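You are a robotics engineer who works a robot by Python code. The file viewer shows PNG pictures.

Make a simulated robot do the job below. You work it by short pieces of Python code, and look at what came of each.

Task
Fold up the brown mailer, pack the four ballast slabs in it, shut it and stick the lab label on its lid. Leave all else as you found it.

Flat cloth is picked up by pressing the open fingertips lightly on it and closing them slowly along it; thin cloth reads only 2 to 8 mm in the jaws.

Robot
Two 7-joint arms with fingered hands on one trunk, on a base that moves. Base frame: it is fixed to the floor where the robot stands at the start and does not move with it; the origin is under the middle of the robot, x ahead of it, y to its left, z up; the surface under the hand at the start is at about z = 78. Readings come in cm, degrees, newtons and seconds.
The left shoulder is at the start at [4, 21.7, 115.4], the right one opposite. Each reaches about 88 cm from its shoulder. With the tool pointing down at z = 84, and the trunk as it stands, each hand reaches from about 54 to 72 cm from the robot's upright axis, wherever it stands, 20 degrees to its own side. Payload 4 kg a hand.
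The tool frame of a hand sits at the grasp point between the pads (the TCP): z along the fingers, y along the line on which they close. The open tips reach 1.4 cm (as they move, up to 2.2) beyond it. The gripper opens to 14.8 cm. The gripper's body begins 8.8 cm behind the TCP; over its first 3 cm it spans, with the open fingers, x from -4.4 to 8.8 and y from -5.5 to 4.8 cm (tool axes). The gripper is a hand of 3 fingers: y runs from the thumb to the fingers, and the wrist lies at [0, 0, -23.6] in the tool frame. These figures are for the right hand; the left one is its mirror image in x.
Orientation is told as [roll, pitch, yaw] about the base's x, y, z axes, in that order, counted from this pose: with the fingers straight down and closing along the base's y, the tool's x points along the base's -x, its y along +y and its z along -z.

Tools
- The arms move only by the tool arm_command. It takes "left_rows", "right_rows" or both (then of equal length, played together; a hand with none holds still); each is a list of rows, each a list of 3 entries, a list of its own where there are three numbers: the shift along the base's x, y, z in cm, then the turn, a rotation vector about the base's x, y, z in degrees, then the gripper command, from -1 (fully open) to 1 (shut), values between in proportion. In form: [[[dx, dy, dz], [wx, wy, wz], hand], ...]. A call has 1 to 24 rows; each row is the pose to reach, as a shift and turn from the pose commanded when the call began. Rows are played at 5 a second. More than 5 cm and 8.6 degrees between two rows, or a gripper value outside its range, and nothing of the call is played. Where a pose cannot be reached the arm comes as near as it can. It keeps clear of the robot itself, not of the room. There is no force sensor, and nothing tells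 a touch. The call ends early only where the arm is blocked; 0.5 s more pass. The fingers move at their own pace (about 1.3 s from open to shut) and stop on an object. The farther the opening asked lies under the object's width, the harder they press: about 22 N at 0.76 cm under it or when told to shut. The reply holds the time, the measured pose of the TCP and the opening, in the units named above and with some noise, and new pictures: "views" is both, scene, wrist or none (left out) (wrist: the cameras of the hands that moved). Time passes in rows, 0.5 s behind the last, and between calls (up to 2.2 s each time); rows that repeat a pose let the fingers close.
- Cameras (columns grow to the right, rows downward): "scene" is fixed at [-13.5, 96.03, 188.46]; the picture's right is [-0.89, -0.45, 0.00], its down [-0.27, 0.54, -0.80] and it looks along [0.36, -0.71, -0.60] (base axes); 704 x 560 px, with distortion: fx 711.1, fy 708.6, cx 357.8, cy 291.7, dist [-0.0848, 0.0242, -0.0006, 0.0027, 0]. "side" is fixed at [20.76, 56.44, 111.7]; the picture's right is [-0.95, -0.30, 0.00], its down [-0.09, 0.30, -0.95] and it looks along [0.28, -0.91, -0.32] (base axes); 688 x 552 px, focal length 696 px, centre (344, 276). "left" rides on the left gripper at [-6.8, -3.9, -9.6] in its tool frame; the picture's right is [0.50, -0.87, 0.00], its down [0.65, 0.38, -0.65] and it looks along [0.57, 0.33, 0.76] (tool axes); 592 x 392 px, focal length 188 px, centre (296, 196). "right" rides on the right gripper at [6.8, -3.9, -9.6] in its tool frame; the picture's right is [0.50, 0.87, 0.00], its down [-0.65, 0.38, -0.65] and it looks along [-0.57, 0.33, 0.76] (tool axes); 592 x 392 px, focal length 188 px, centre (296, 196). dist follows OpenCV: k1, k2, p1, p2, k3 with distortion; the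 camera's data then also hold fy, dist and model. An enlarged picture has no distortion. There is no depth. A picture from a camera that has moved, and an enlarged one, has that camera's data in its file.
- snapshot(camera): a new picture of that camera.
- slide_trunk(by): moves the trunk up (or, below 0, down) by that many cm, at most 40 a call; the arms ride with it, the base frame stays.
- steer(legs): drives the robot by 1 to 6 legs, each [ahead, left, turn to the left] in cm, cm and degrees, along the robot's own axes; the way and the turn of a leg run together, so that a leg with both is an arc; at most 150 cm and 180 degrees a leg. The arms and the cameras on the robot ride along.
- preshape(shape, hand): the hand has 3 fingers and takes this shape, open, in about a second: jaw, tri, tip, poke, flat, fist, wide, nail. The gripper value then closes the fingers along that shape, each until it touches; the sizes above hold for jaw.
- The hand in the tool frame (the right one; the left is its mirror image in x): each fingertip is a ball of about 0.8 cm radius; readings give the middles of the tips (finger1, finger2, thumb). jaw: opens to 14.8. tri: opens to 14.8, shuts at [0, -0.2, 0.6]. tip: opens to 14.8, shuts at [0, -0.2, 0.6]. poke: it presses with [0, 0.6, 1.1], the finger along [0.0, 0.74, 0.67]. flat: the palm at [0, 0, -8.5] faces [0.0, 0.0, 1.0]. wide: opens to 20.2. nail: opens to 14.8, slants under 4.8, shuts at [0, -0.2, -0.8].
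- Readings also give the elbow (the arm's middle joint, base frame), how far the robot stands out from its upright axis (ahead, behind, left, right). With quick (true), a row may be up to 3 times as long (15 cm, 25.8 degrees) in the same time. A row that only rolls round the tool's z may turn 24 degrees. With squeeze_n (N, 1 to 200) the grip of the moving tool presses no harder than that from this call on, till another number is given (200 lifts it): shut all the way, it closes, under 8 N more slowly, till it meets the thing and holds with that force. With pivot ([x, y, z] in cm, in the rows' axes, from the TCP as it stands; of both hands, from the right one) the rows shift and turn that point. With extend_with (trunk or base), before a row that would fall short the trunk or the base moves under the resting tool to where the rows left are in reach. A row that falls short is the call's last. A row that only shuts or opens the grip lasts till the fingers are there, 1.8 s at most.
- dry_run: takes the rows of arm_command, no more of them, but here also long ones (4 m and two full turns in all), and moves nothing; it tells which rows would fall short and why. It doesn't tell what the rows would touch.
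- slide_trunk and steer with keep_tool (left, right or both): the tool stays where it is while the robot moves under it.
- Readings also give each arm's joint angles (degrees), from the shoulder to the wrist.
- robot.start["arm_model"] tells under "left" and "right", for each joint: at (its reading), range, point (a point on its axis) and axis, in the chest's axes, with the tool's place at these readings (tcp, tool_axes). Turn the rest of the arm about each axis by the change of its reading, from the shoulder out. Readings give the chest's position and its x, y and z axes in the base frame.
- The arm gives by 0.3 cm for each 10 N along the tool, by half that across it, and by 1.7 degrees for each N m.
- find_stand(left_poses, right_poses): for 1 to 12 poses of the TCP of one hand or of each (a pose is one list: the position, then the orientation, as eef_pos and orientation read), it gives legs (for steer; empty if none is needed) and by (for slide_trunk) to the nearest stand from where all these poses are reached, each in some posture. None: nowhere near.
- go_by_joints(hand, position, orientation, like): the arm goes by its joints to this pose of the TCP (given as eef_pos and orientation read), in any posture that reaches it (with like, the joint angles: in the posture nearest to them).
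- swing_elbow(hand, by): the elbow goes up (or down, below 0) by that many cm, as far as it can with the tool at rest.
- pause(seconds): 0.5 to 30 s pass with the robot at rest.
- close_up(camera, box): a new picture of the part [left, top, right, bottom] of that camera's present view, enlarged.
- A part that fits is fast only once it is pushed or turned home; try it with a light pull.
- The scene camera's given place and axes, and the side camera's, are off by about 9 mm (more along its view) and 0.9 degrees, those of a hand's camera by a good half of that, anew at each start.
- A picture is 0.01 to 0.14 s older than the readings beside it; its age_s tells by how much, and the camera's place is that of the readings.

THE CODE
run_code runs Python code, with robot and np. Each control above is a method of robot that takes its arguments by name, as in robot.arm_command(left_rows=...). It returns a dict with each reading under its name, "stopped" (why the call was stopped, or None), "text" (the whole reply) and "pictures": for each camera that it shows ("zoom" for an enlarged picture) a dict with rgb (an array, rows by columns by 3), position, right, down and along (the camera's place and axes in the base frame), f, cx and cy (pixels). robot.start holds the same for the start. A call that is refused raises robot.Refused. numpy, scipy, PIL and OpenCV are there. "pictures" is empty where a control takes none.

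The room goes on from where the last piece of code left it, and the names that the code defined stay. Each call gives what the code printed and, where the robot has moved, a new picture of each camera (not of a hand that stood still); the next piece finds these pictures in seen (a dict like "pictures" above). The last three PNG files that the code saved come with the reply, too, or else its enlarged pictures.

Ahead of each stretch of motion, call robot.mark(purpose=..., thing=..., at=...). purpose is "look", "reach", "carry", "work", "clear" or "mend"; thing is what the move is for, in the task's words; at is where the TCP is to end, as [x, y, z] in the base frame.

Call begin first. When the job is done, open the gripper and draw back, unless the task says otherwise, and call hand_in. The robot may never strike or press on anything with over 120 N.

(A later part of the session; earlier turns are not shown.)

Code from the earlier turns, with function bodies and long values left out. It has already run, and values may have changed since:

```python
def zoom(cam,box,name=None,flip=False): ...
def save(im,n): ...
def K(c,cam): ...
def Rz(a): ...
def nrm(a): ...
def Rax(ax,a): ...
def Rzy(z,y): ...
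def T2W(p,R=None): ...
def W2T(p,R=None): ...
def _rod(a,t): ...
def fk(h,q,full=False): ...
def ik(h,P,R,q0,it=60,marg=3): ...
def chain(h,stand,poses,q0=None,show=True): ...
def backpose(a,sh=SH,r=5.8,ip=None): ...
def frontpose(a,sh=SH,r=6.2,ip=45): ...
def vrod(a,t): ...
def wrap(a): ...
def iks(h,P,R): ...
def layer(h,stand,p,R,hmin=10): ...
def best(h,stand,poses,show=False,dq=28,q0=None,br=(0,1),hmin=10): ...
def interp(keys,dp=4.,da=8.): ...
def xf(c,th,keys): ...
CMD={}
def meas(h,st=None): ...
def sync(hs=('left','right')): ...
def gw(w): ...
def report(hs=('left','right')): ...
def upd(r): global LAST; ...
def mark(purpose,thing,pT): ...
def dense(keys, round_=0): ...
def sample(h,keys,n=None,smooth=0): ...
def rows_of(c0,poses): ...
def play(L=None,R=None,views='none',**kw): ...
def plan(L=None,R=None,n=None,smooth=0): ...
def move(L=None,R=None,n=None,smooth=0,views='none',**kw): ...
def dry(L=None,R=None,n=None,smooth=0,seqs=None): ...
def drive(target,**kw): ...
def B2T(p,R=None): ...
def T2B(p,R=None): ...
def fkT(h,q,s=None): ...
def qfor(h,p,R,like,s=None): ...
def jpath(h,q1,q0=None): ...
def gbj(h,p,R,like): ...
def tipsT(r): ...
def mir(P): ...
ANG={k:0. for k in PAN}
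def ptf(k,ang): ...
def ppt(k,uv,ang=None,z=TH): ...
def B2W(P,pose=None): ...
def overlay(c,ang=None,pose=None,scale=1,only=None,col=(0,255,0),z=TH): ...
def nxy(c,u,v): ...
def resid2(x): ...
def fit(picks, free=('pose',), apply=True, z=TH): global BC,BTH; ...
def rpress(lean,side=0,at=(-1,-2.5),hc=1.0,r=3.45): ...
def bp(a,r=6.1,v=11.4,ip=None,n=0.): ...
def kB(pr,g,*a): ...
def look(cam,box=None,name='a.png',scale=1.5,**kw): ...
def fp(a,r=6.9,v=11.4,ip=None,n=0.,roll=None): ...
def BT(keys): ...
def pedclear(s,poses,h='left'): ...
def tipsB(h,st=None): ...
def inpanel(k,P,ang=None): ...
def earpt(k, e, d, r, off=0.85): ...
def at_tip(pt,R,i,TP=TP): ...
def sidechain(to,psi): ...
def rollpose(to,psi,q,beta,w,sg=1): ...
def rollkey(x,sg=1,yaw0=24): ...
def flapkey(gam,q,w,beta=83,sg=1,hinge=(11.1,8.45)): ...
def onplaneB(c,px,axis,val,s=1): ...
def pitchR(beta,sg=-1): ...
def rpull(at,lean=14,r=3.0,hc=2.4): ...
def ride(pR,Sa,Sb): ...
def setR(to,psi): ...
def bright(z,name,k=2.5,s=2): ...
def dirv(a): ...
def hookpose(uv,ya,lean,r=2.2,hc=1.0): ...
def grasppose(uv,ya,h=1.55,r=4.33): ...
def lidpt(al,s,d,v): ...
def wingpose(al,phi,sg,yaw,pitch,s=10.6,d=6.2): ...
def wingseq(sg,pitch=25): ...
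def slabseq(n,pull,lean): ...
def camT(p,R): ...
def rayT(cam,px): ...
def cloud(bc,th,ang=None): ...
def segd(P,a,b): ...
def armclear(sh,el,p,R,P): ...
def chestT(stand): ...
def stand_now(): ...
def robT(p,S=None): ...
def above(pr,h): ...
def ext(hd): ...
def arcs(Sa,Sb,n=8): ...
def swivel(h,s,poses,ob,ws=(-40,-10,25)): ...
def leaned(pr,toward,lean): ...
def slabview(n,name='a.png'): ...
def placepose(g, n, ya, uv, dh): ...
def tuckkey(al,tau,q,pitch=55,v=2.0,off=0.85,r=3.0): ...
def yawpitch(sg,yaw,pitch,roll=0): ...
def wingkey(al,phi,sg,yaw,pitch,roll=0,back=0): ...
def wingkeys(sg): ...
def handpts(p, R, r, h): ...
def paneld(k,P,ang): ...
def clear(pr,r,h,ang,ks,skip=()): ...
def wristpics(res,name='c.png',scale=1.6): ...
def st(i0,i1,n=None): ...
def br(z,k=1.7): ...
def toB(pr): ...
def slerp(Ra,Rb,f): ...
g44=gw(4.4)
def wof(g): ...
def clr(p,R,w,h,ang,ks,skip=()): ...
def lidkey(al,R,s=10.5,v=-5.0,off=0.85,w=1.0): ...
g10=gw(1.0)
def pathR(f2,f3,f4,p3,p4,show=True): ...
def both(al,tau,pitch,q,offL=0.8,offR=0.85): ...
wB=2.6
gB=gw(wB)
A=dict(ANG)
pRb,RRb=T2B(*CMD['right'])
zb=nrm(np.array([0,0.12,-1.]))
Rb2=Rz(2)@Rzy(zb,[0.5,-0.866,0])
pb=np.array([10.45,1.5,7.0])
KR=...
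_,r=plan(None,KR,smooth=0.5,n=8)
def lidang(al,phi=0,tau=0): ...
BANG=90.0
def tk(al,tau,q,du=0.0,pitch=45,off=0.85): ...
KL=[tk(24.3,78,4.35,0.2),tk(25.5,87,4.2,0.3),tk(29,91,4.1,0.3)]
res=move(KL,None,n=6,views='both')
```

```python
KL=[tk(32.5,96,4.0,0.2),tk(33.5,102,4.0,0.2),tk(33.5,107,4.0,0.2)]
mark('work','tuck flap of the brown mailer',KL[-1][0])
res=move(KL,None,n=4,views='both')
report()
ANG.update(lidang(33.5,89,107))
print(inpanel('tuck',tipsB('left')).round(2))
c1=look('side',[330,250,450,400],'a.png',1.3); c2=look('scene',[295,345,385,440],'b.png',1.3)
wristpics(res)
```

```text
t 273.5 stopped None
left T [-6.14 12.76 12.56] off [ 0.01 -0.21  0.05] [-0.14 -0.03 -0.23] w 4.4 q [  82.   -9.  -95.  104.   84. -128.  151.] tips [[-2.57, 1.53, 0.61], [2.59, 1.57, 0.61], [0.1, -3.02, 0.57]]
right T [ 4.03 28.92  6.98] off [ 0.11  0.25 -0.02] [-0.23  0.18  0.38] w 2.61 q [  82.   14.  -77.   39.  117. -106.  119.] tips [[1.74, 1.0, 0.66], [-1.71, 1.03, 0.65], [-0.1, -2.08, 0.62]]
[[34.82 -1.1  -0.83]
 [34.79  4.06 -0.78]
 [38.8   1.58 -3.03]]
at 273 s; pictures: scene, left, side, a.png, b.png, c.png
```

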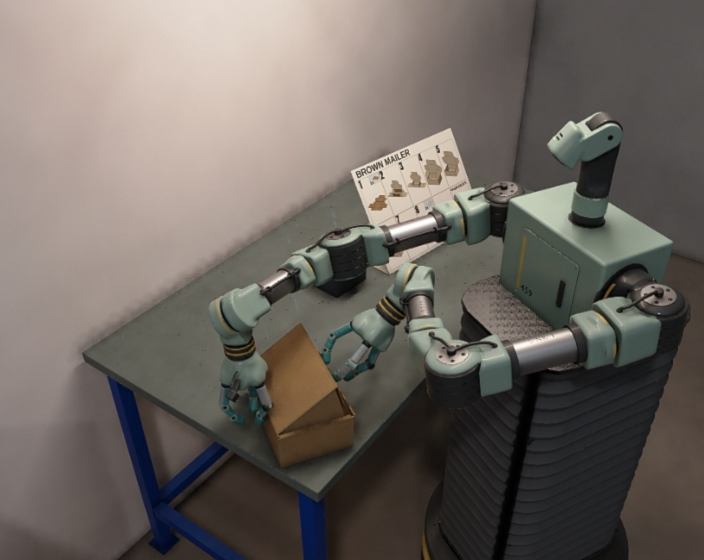

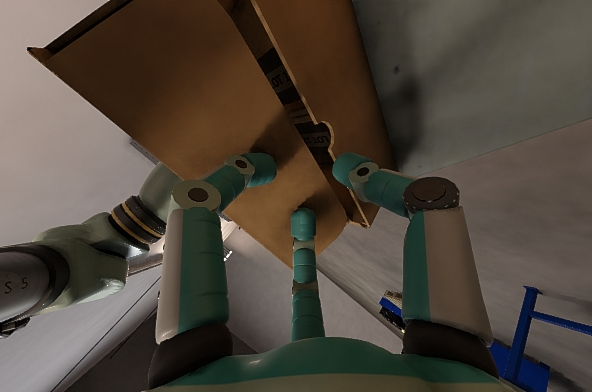

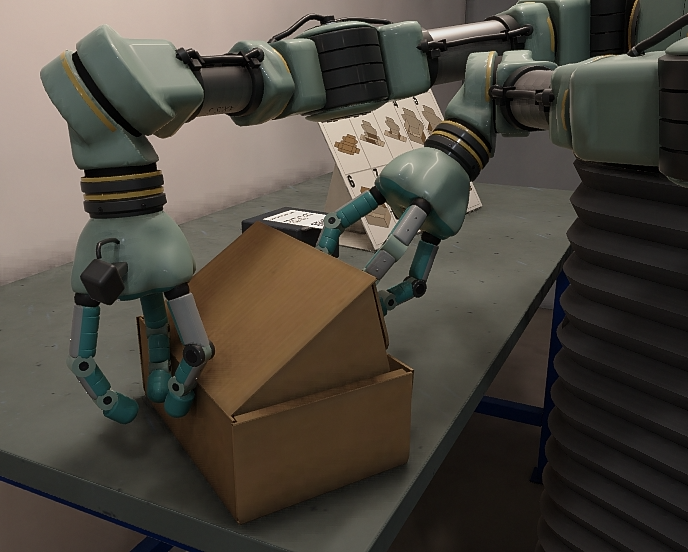

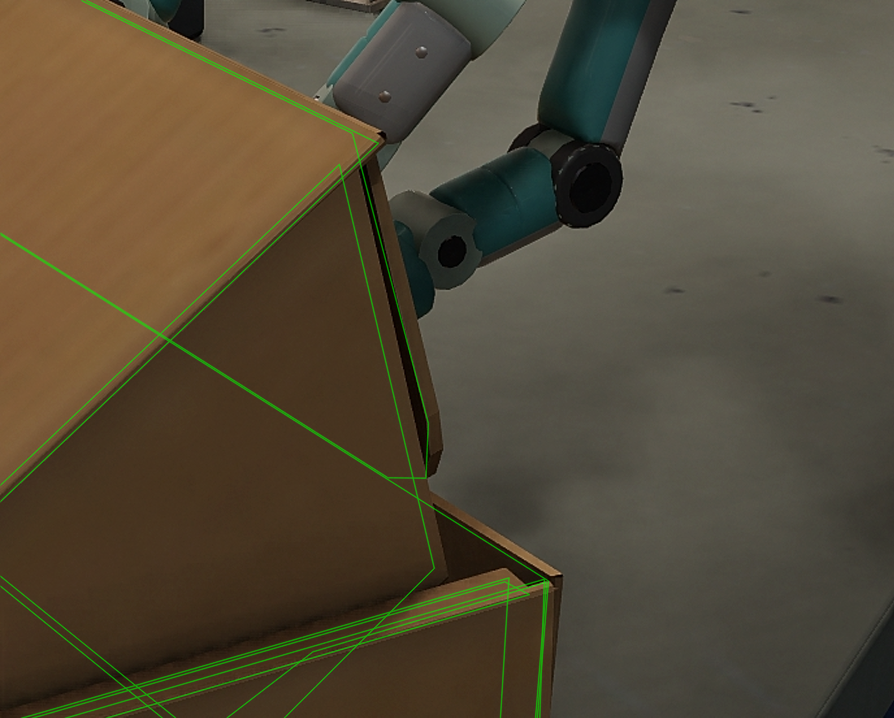

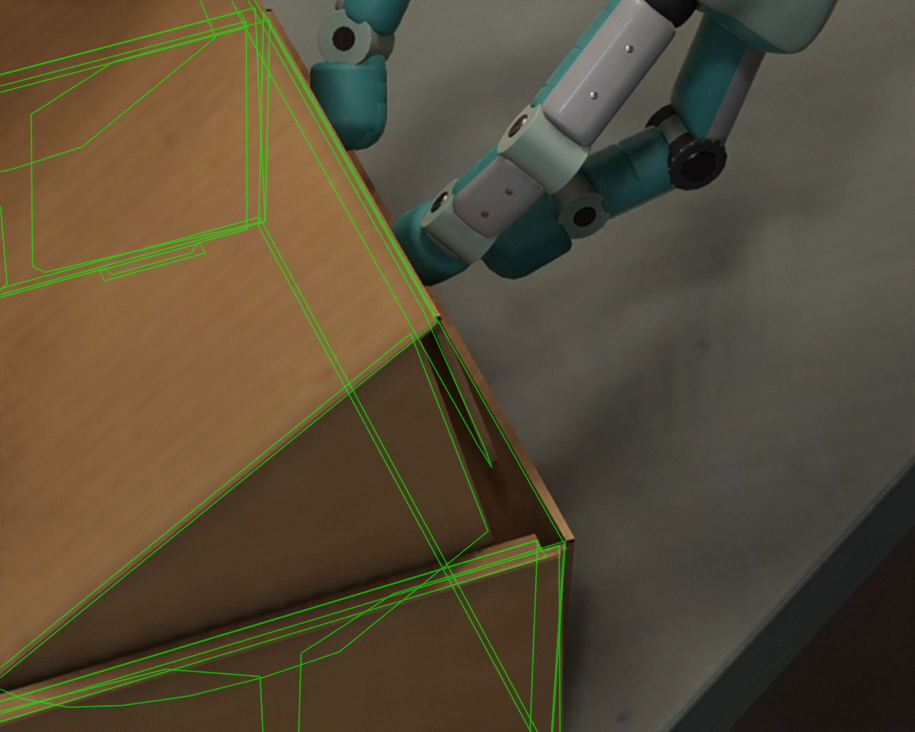

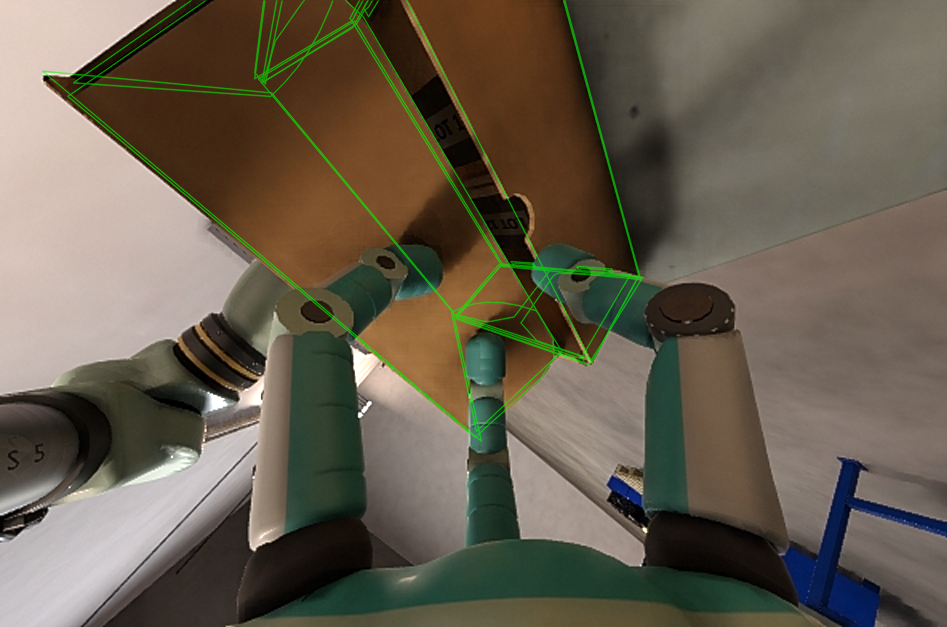

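```python
KL=[tk(28.5,105.5,4.0,0.2),tk(24,103,4.0,0.2),tk(21,100.5,4.0,0.2)]
mark('work','tuck flap of the brown mailer',KL[-1][0])
res=move(KL,None,n=5,views='both')
report()
ANG.update(lidang(21,89,100.5))
print(inpanel('tuck',tipsB('left')).round(2))
c1=look('side',[330,250,450,400],'a.png',1.3); c2=look('scene',[295,345,385,440],'b.png',1.3)
wristpics(res)
```

```text
t 275.0 stopped None
left T [-6.67 11.83  9.33] off [ 0.07 -0.21 -0.08] [-0.14 -0.03 -0.03] w 4.4 q [  77.   -9.  -97.  104.   80. -129.  152.] tips [[-2.74, 1.45, 0.73], [2.59, 1.57, 0.61], [0.1, -3.02, 0.57]]
right T [ 4.02 28.94  6.99] off [ 0.11  0.27 -0.01] [-0.23  0.18  0.38] w 2.61 q [  82.   14.  -77.   39.  116. -106.  119.] tips [[1.74, 1.0, 0.66], [-1.87, 1.01, 0.6], [-0.1, -2.08, 0.62]]
[[35.08 -1.31 -0.7 ]
 [34.92  4.02 -0.72]
 [38.67  1.52 -3.36]]
at 275 s; pictures: scene, left, side, a.png, b.png, c.png
```

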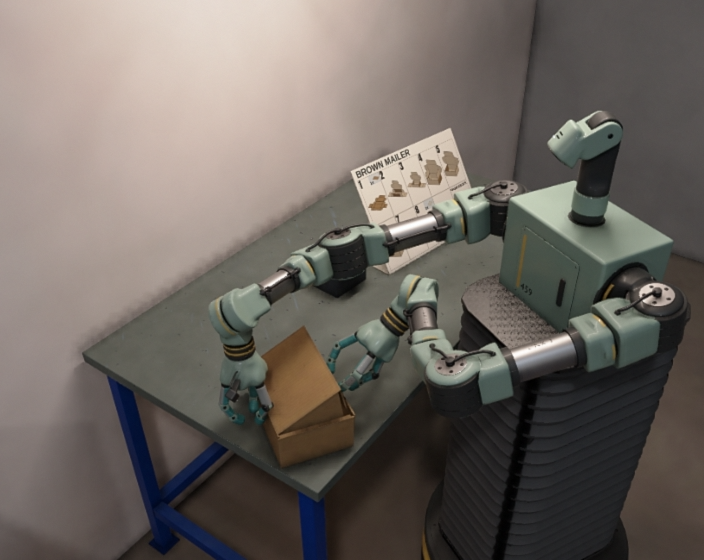

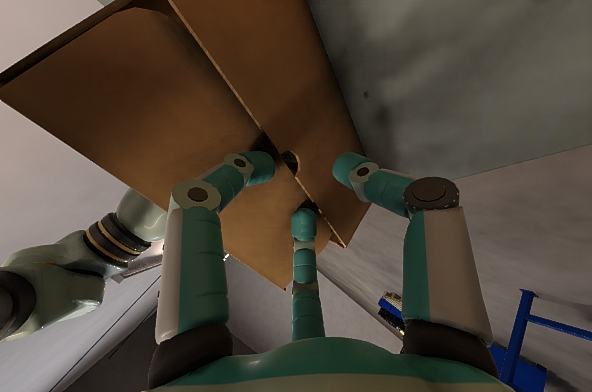

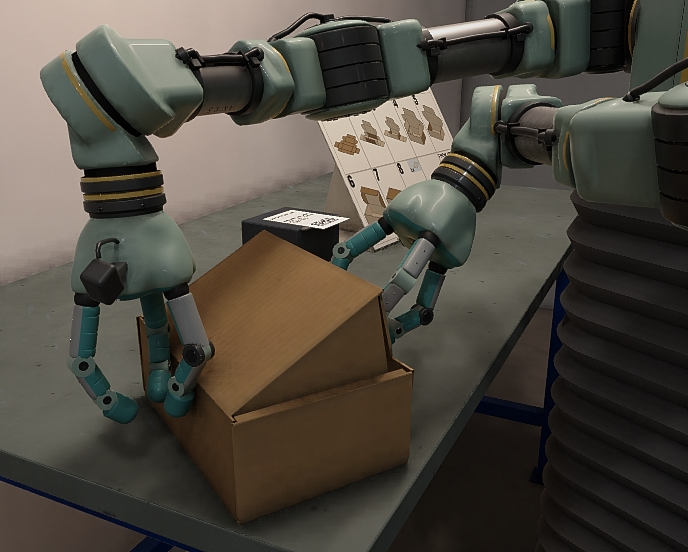

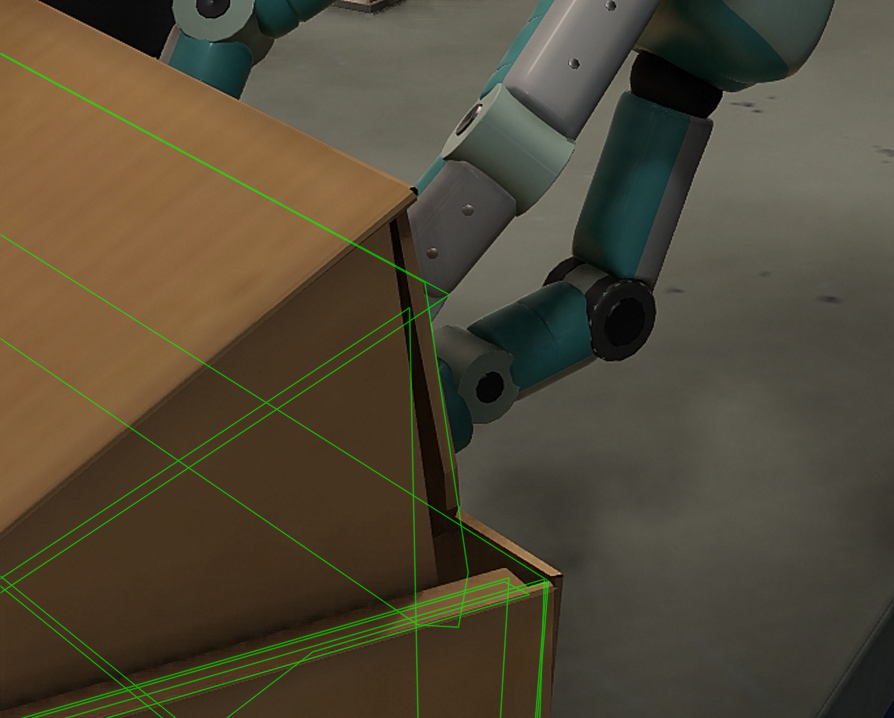

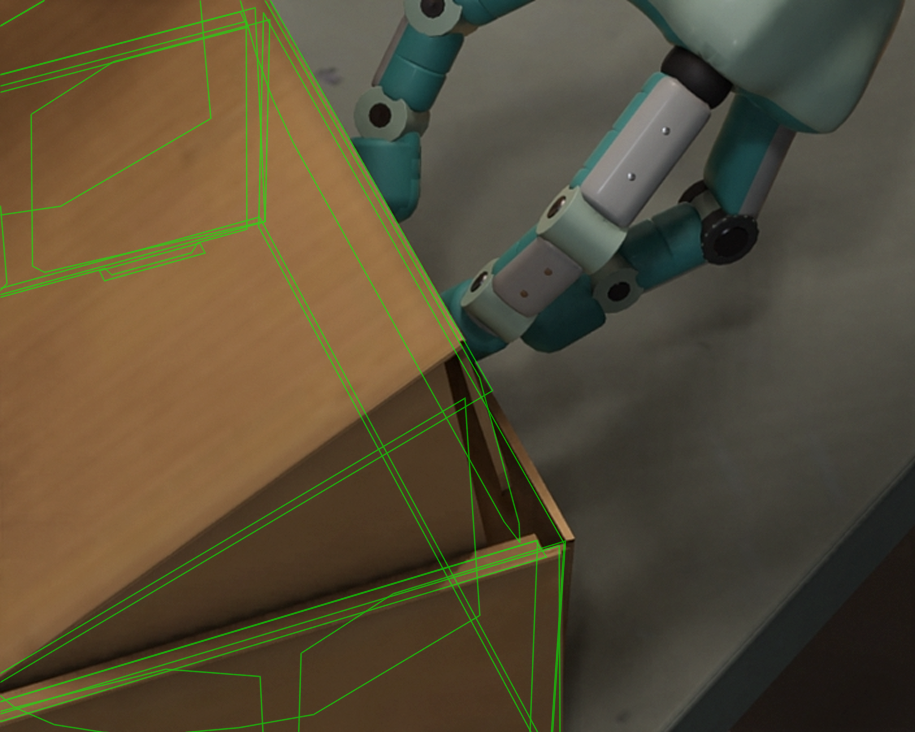

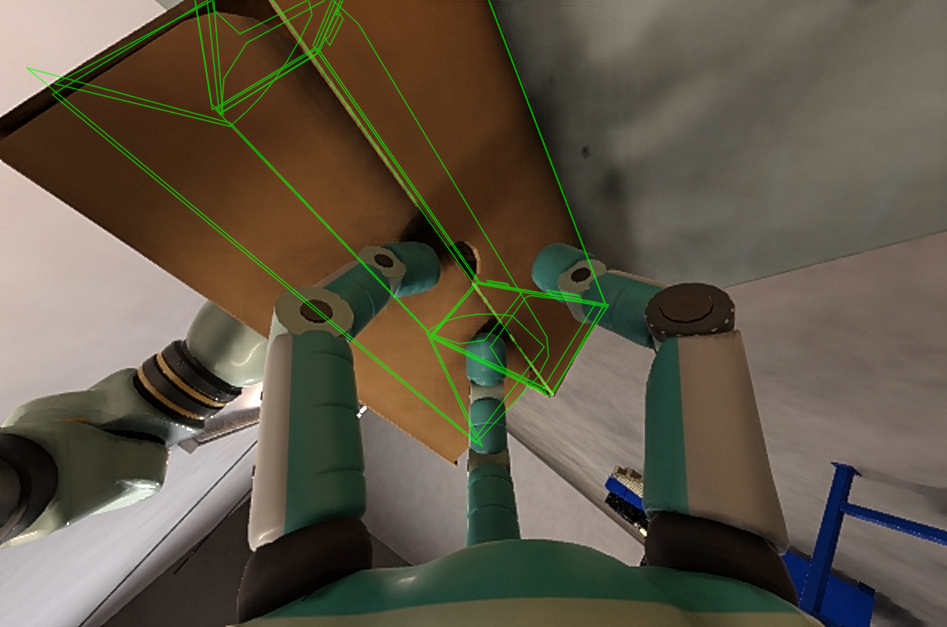

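```python
ANG.update(lidang(28,89,104)); A=dict(ANG)
def lk(al,off=0.85,s=10.5,v=-0.5): return lidkey(al,Rb2,s=s,v=v,off=off,w=wB)
KR=[kB((pb+[0.1,0,3.2],Rb2),gB),kB((np.array([6,0.7,14.6]),Rb2),gB),kB(lk(28,2.6),gB),kB(lk(28,1.0),gB)]
_,r=plan(None,KR,smooth=0.6,n=7)
bl=T2B(*CMD['left']); Lp=handpts(*bl,3,'left')+[(bl[0]-zz*bl[1][:,2],5.5) for zz in (11,16,21)]
for p,R,g in r:
    x=T2B(p,R); Rp=handpts(*x,2.1,'right')+[(x[0]-zz*x[1][:,2],5.5) for zz in (11,16,21)]
    print(x[0].round(1),clr(*x,wB,'right',A,['lid']),'LR %.1f'%min(np.linalg.norm(a-b)-ra-rb for a,ra in Lp for b,rb in Rp))
dry(seqs=(None,r))
print([lk(a)[0].round(2) for a in (28,20,10,0)])
```

```text
[10.5  1.5  8.6] {'lid': '0.6@8'} LR 14.0
[ 9.4  1.3 11. ] {'lid': '1.1@6'} LR 13.7
[ 7.5  1.  13.1] {'lid': '2.0@6'} LR 12.5
[ 5.2  0.5 14.7] {'lid': '2.4@6'} LR 11.0
[ 2.6 -0.  15.9] {'lid': '2.2@6'} LR 9.1
[ 0.2 -0.5 16.4] {'lid': '1.5@6'} LR 7.1
[-0.8 -0.6 15.5] {'lid': '0.3@6'} LR 5.9
7 rows; every row is in reach
right fingertips at the last pose, as now bent (base frame): [[45.9, 4.4, 92.9], [45.3, 0.8, 92.7], [42.5, 3.0, 93.1]]
[array([-0.85, -0.57, 15.4 ]), array([-1.7 , -0.57, 14.04]), array([-2.45, -0.57, 12.19]), array([-2.85, -0.57, 10.22])]
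at 275 s; pictures: scene, side
```

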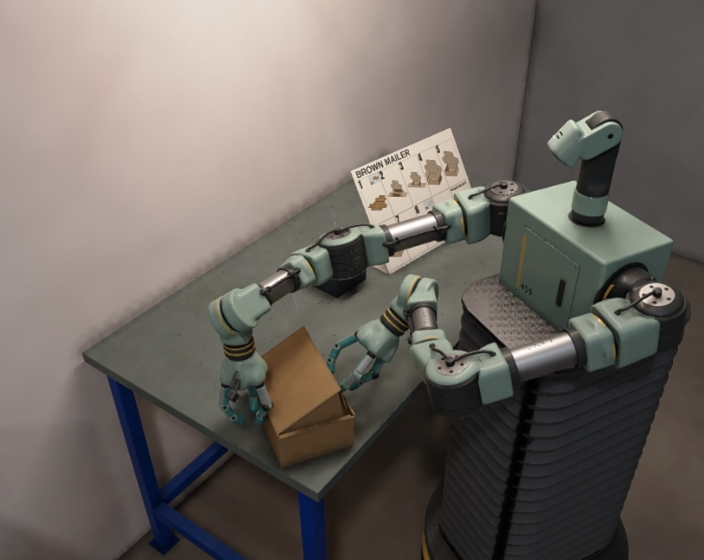

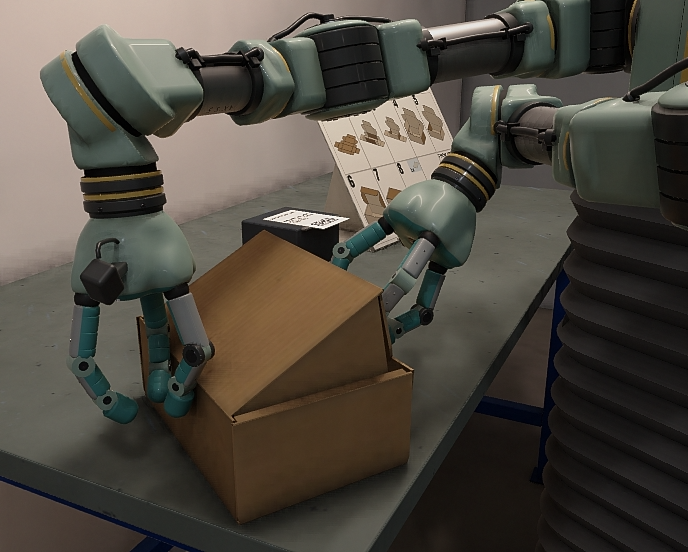

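```python
mark('reach','lid of the brown mailer',r[-1][0])
res=play(None,r)
report()
c1=look('side',[330,250,450,400],'a.png',1.3); c2=look('scene',[235,305,385,480],'b.png',1.3); c3=look('left',None,'c.png',1.6)
```

```text
t 276.8 stopped None
left T [-6.68 11.85  9.3 ] off [ 0.07 -0.19 -0.11] [-0.31  0.08 -0.13] w 4.44 q [  78.   -9.  -97.  104.   80. -129.  152.] tips [[-2.59, 1.43, 0.68], [2.62, 1.45, 0.44], [0.1, -3.02, 0.57]]
right T [-0.31 18.11 15.6 ] off [0.04 0.03 0.07] [ 0.07  0.08 -0.03] w 2.6 q [  88.   35.  -81.   88.  129. -113.  152.] tips [[1.74, 1.0, 0.66], [-1.69, 1.04, 0.56], [-0.1, -2.08, 0.62]]
at 277 s; pictures: scene, right, side, a.png, b.png, c.png
```

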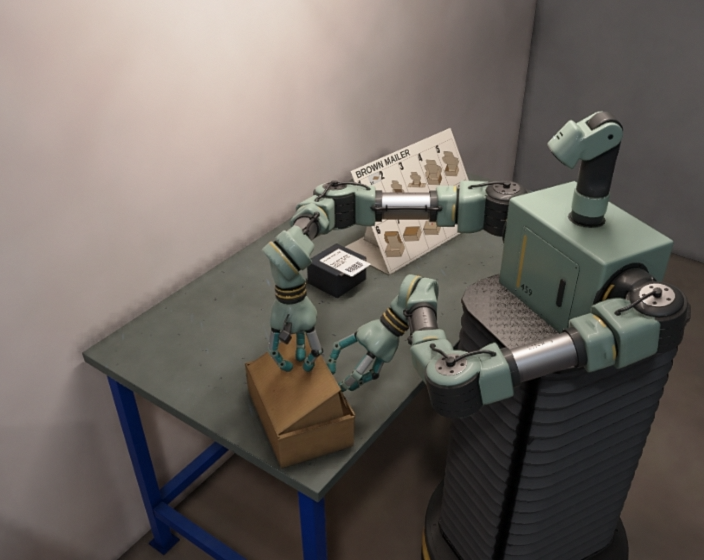

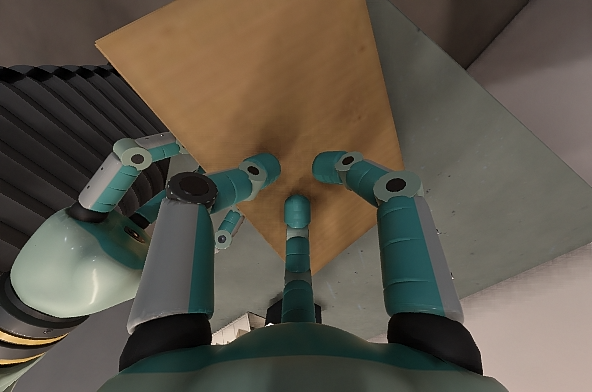

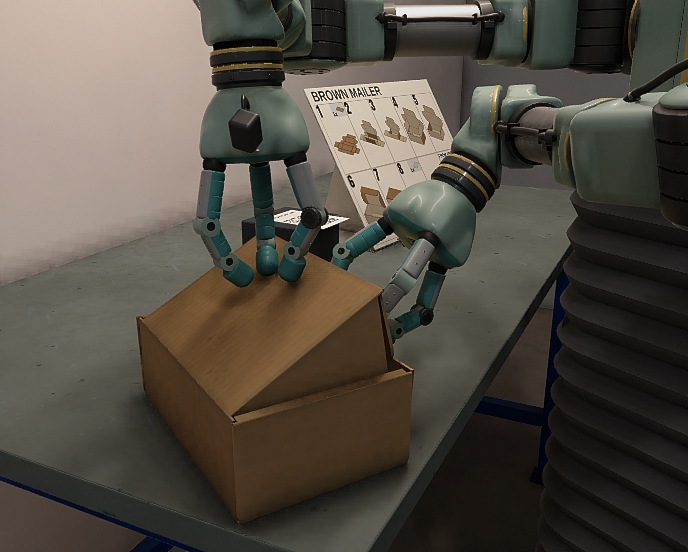

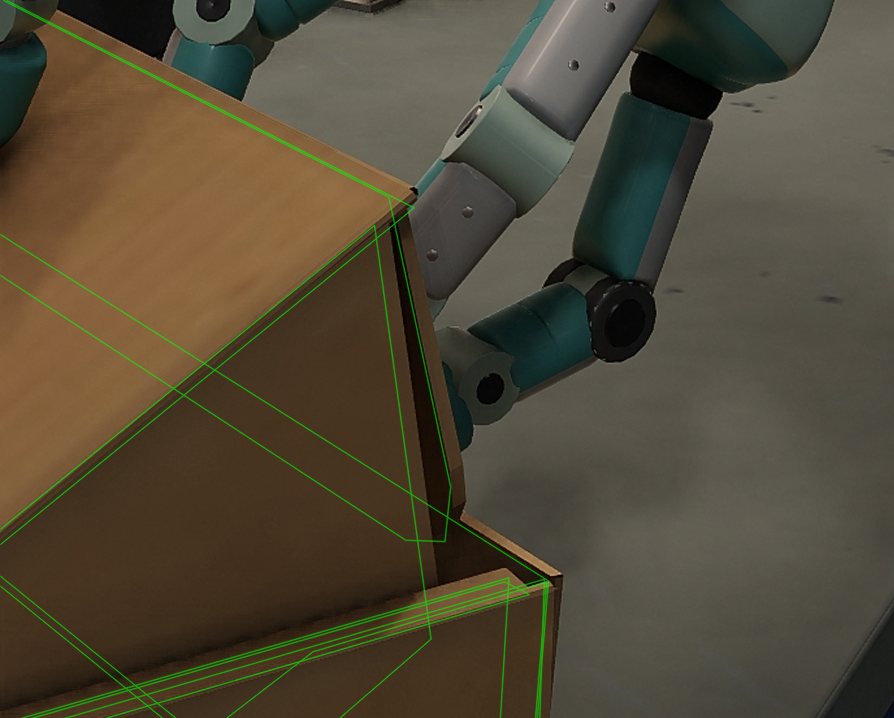

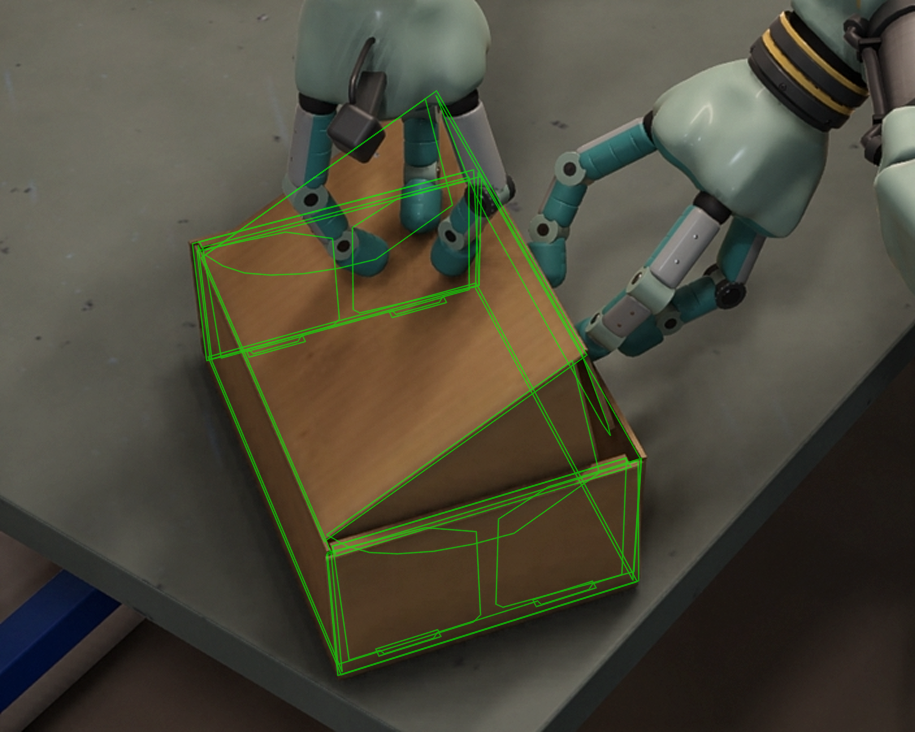

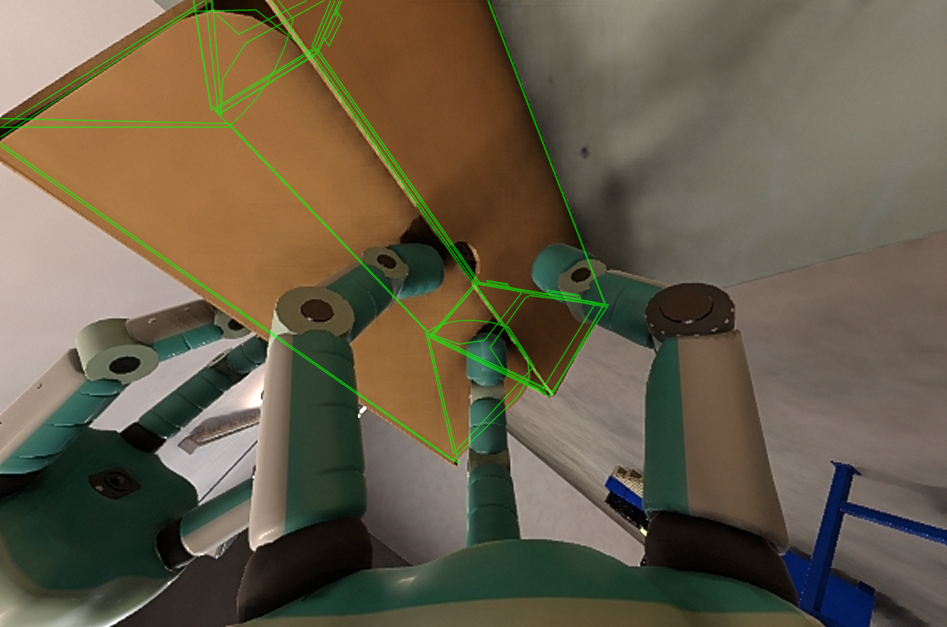

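```python
z=zoom('left',[150,0,360,200]); save(br(z,2.0),'a.png')
z=zoom('scene',[320,375,375,430]); save(br(z,1.7),'b.png')
```

```text
at 277 s; pictures: a.png, b.png
```

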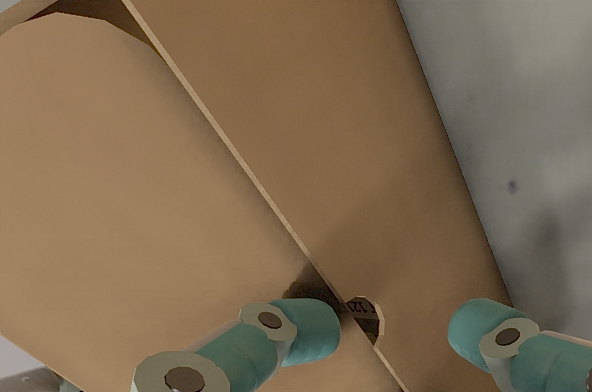

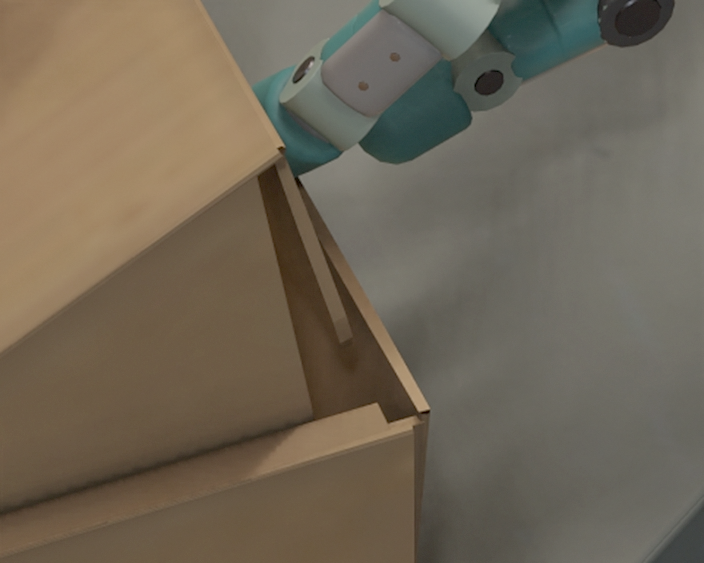

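```python
bl=T2B(*CMD['left'])
mark('work','lid of the brown mailer',kB(lk(18),gB)[0])
res=move([kB(bl,g44),kB((bl[0]+[-0.35,0,0],bl[1]),g44)],[kB(lk(24),gB),kB(lk(18),gB)],n=4,views='both')
report()
ANG.update(lidang(18.5,89,100))
c1=look('side',[330,250,450,400],'a.png',1.3); c2=look('scene',[235,305,385,480],'b.png',1.3); wristpics(res)
```

```text
t 278.2 stopped None
left T [-6.93 11.75  9.39] off [-0.    0.01 -0.02] [-0.08  0.05  0.07] w 4.44 q [  78.  -10.  -97.  104.   80. -129.  153.] tips [[-2.57, 1.64, 0.63], [2.62, 1.45, 0.44], [0.1, -3.02, 0.57]]
right T [-0.97 17.21 13.83] off [-0.04  0.05  0.14] [-0.13  0.18  0.08] w 2.7 q [  86.   36.  -81.   91.  127. -111.  152.] tips [[1.74, 1.0, 0.66], [-1.67, 0.98, 0.49], [-0.1, -2.08, 0.62]]
at 278 s; pictures: scene, right, side, a.png, b.png, c.png
```

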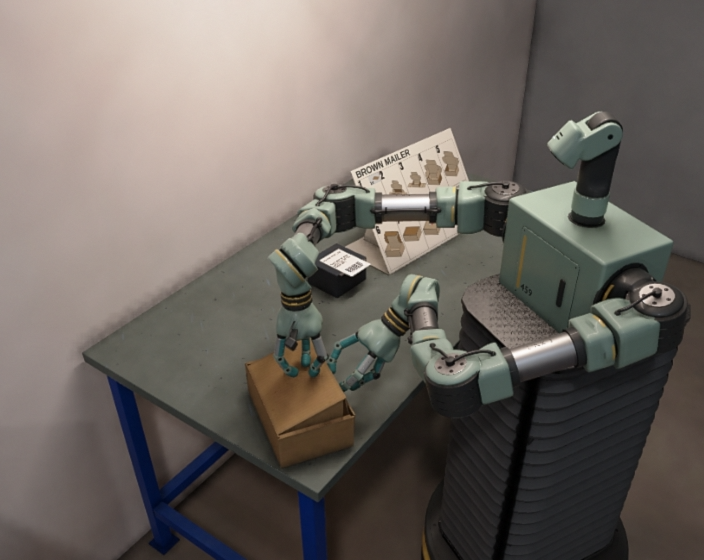

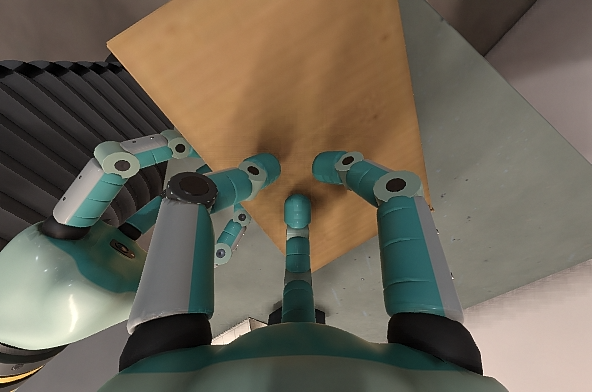

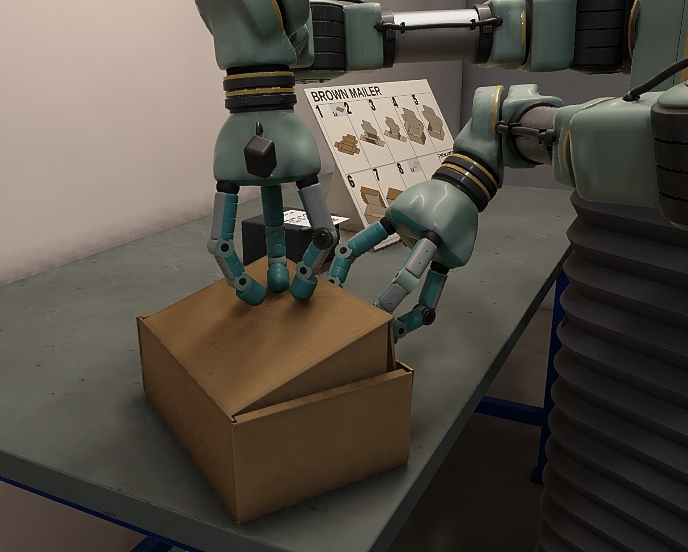

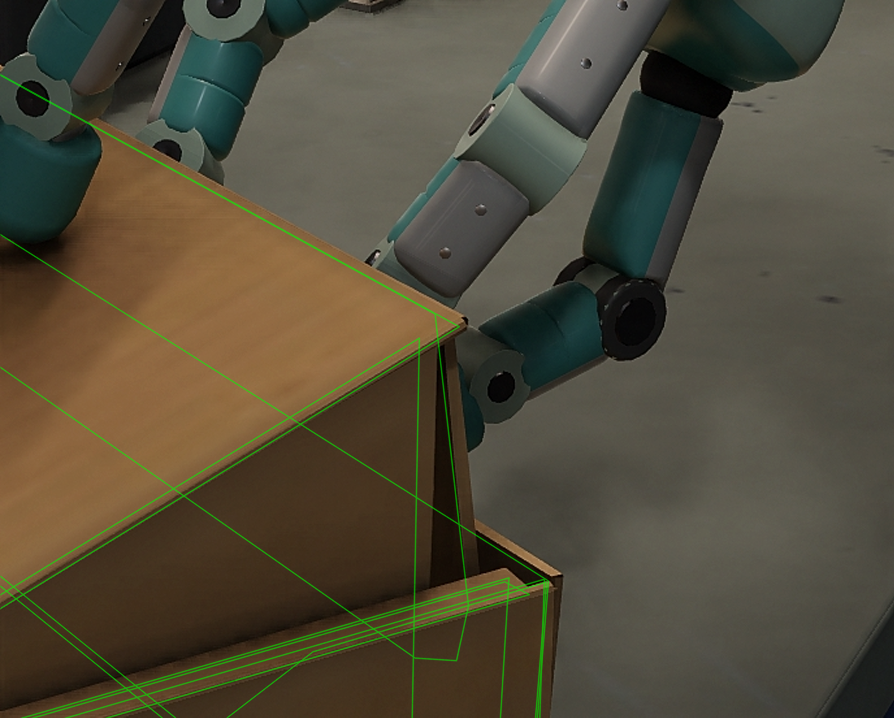

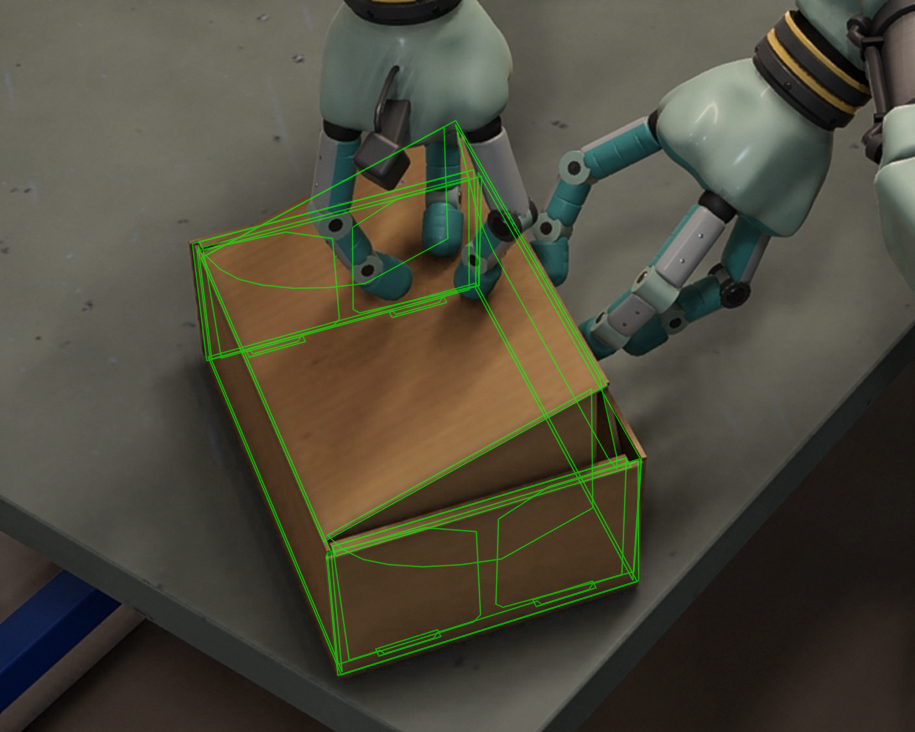

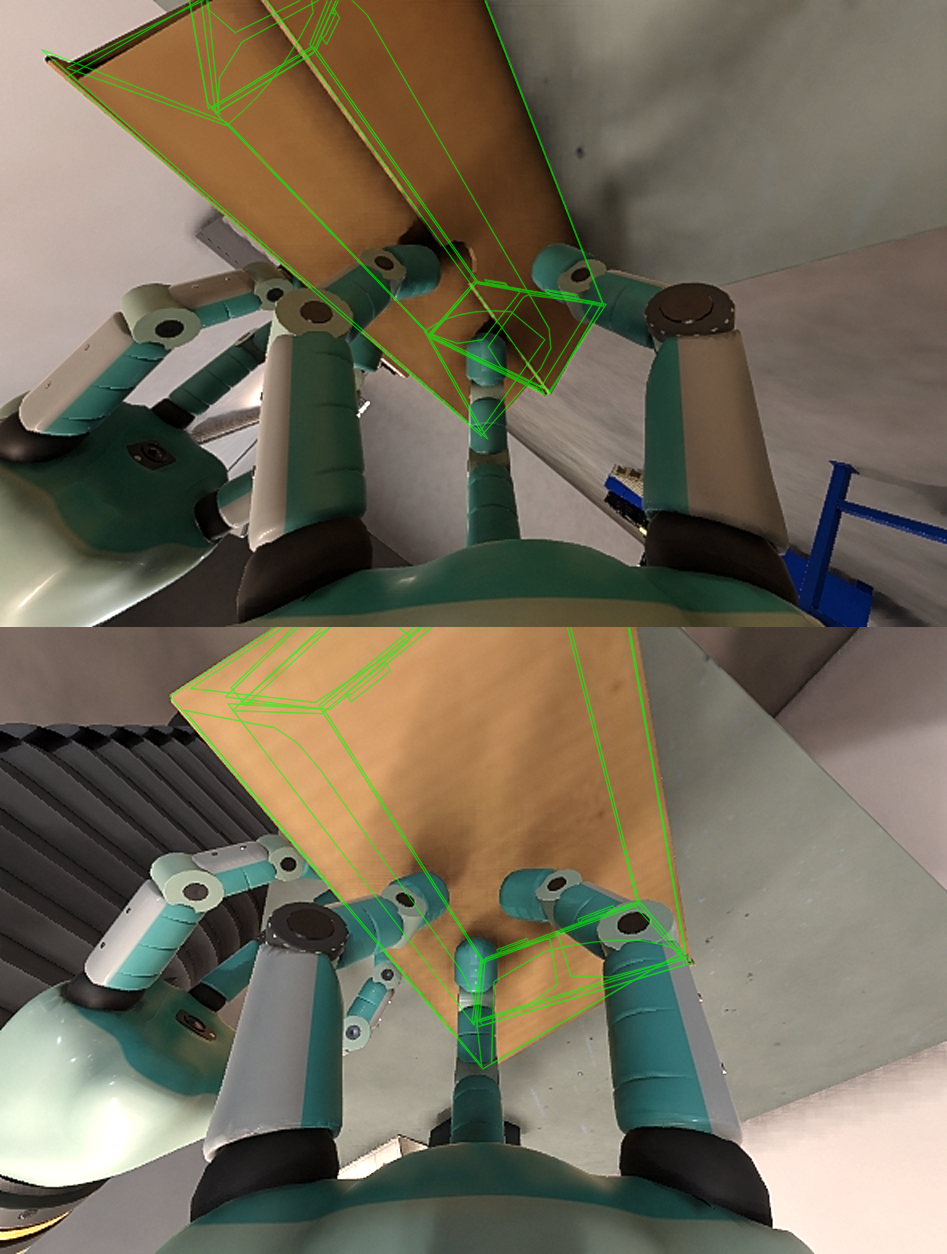

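```python
bl=T2B(*CMD['left'])
l,r=plan([kB((bl[0]+[-2.5,0,0.6],bl[1]),g44),kB((bl[0]+[-4.5,0.5,4.0],bl[1]),g44)],[kB(lk(10),gB),kB(lk(3),gB),kB(lk(-1.0),gB)],n=6)
mark('work','lid of the brown mailer',r[-1][0])
res=play(l,r,views='both')
report(); print(tipsB('right').round(2))
ANG.update(lidang(0,89,90))
c1=look('side',[120,250,440,530],'a.png',1.3); c2=look('scene',[235,325,385,480],'b.png',1.3); wristpics(res)
```

```text
t 279.9 stopped None
left T [-9.76  8.14 13.34] off [-0.   -0.07 -0.07] [-0.22  0.02  0.07] w 4.42 q [  87.  -12.  -99.  114.   97. -136.  170.] tips [[-2.59, 1.52, 0.62], [2.62, 1.45, 0.44], [0.1, -3.02, 0.57]]
right T [-1.57 16.38 10.24] off [-0.11  0.06  0.22] [-0.13  0.18  0.08] w 2.7 q [  82.   37.  -81.   94.  122. -107.  152.] tips [[1.74, 1.0, 0.66], [-1.98, 1.06, 0.6], [-0.1, -2.08, 0.62]]
[[-0.87 -0.29  9.58]
 [-3.99 -2.32  9.42]
 [-4.07  1.32  9.84]]
at 280 s; pictures: scene, right, left, side, a.png, b.png, c.png
```

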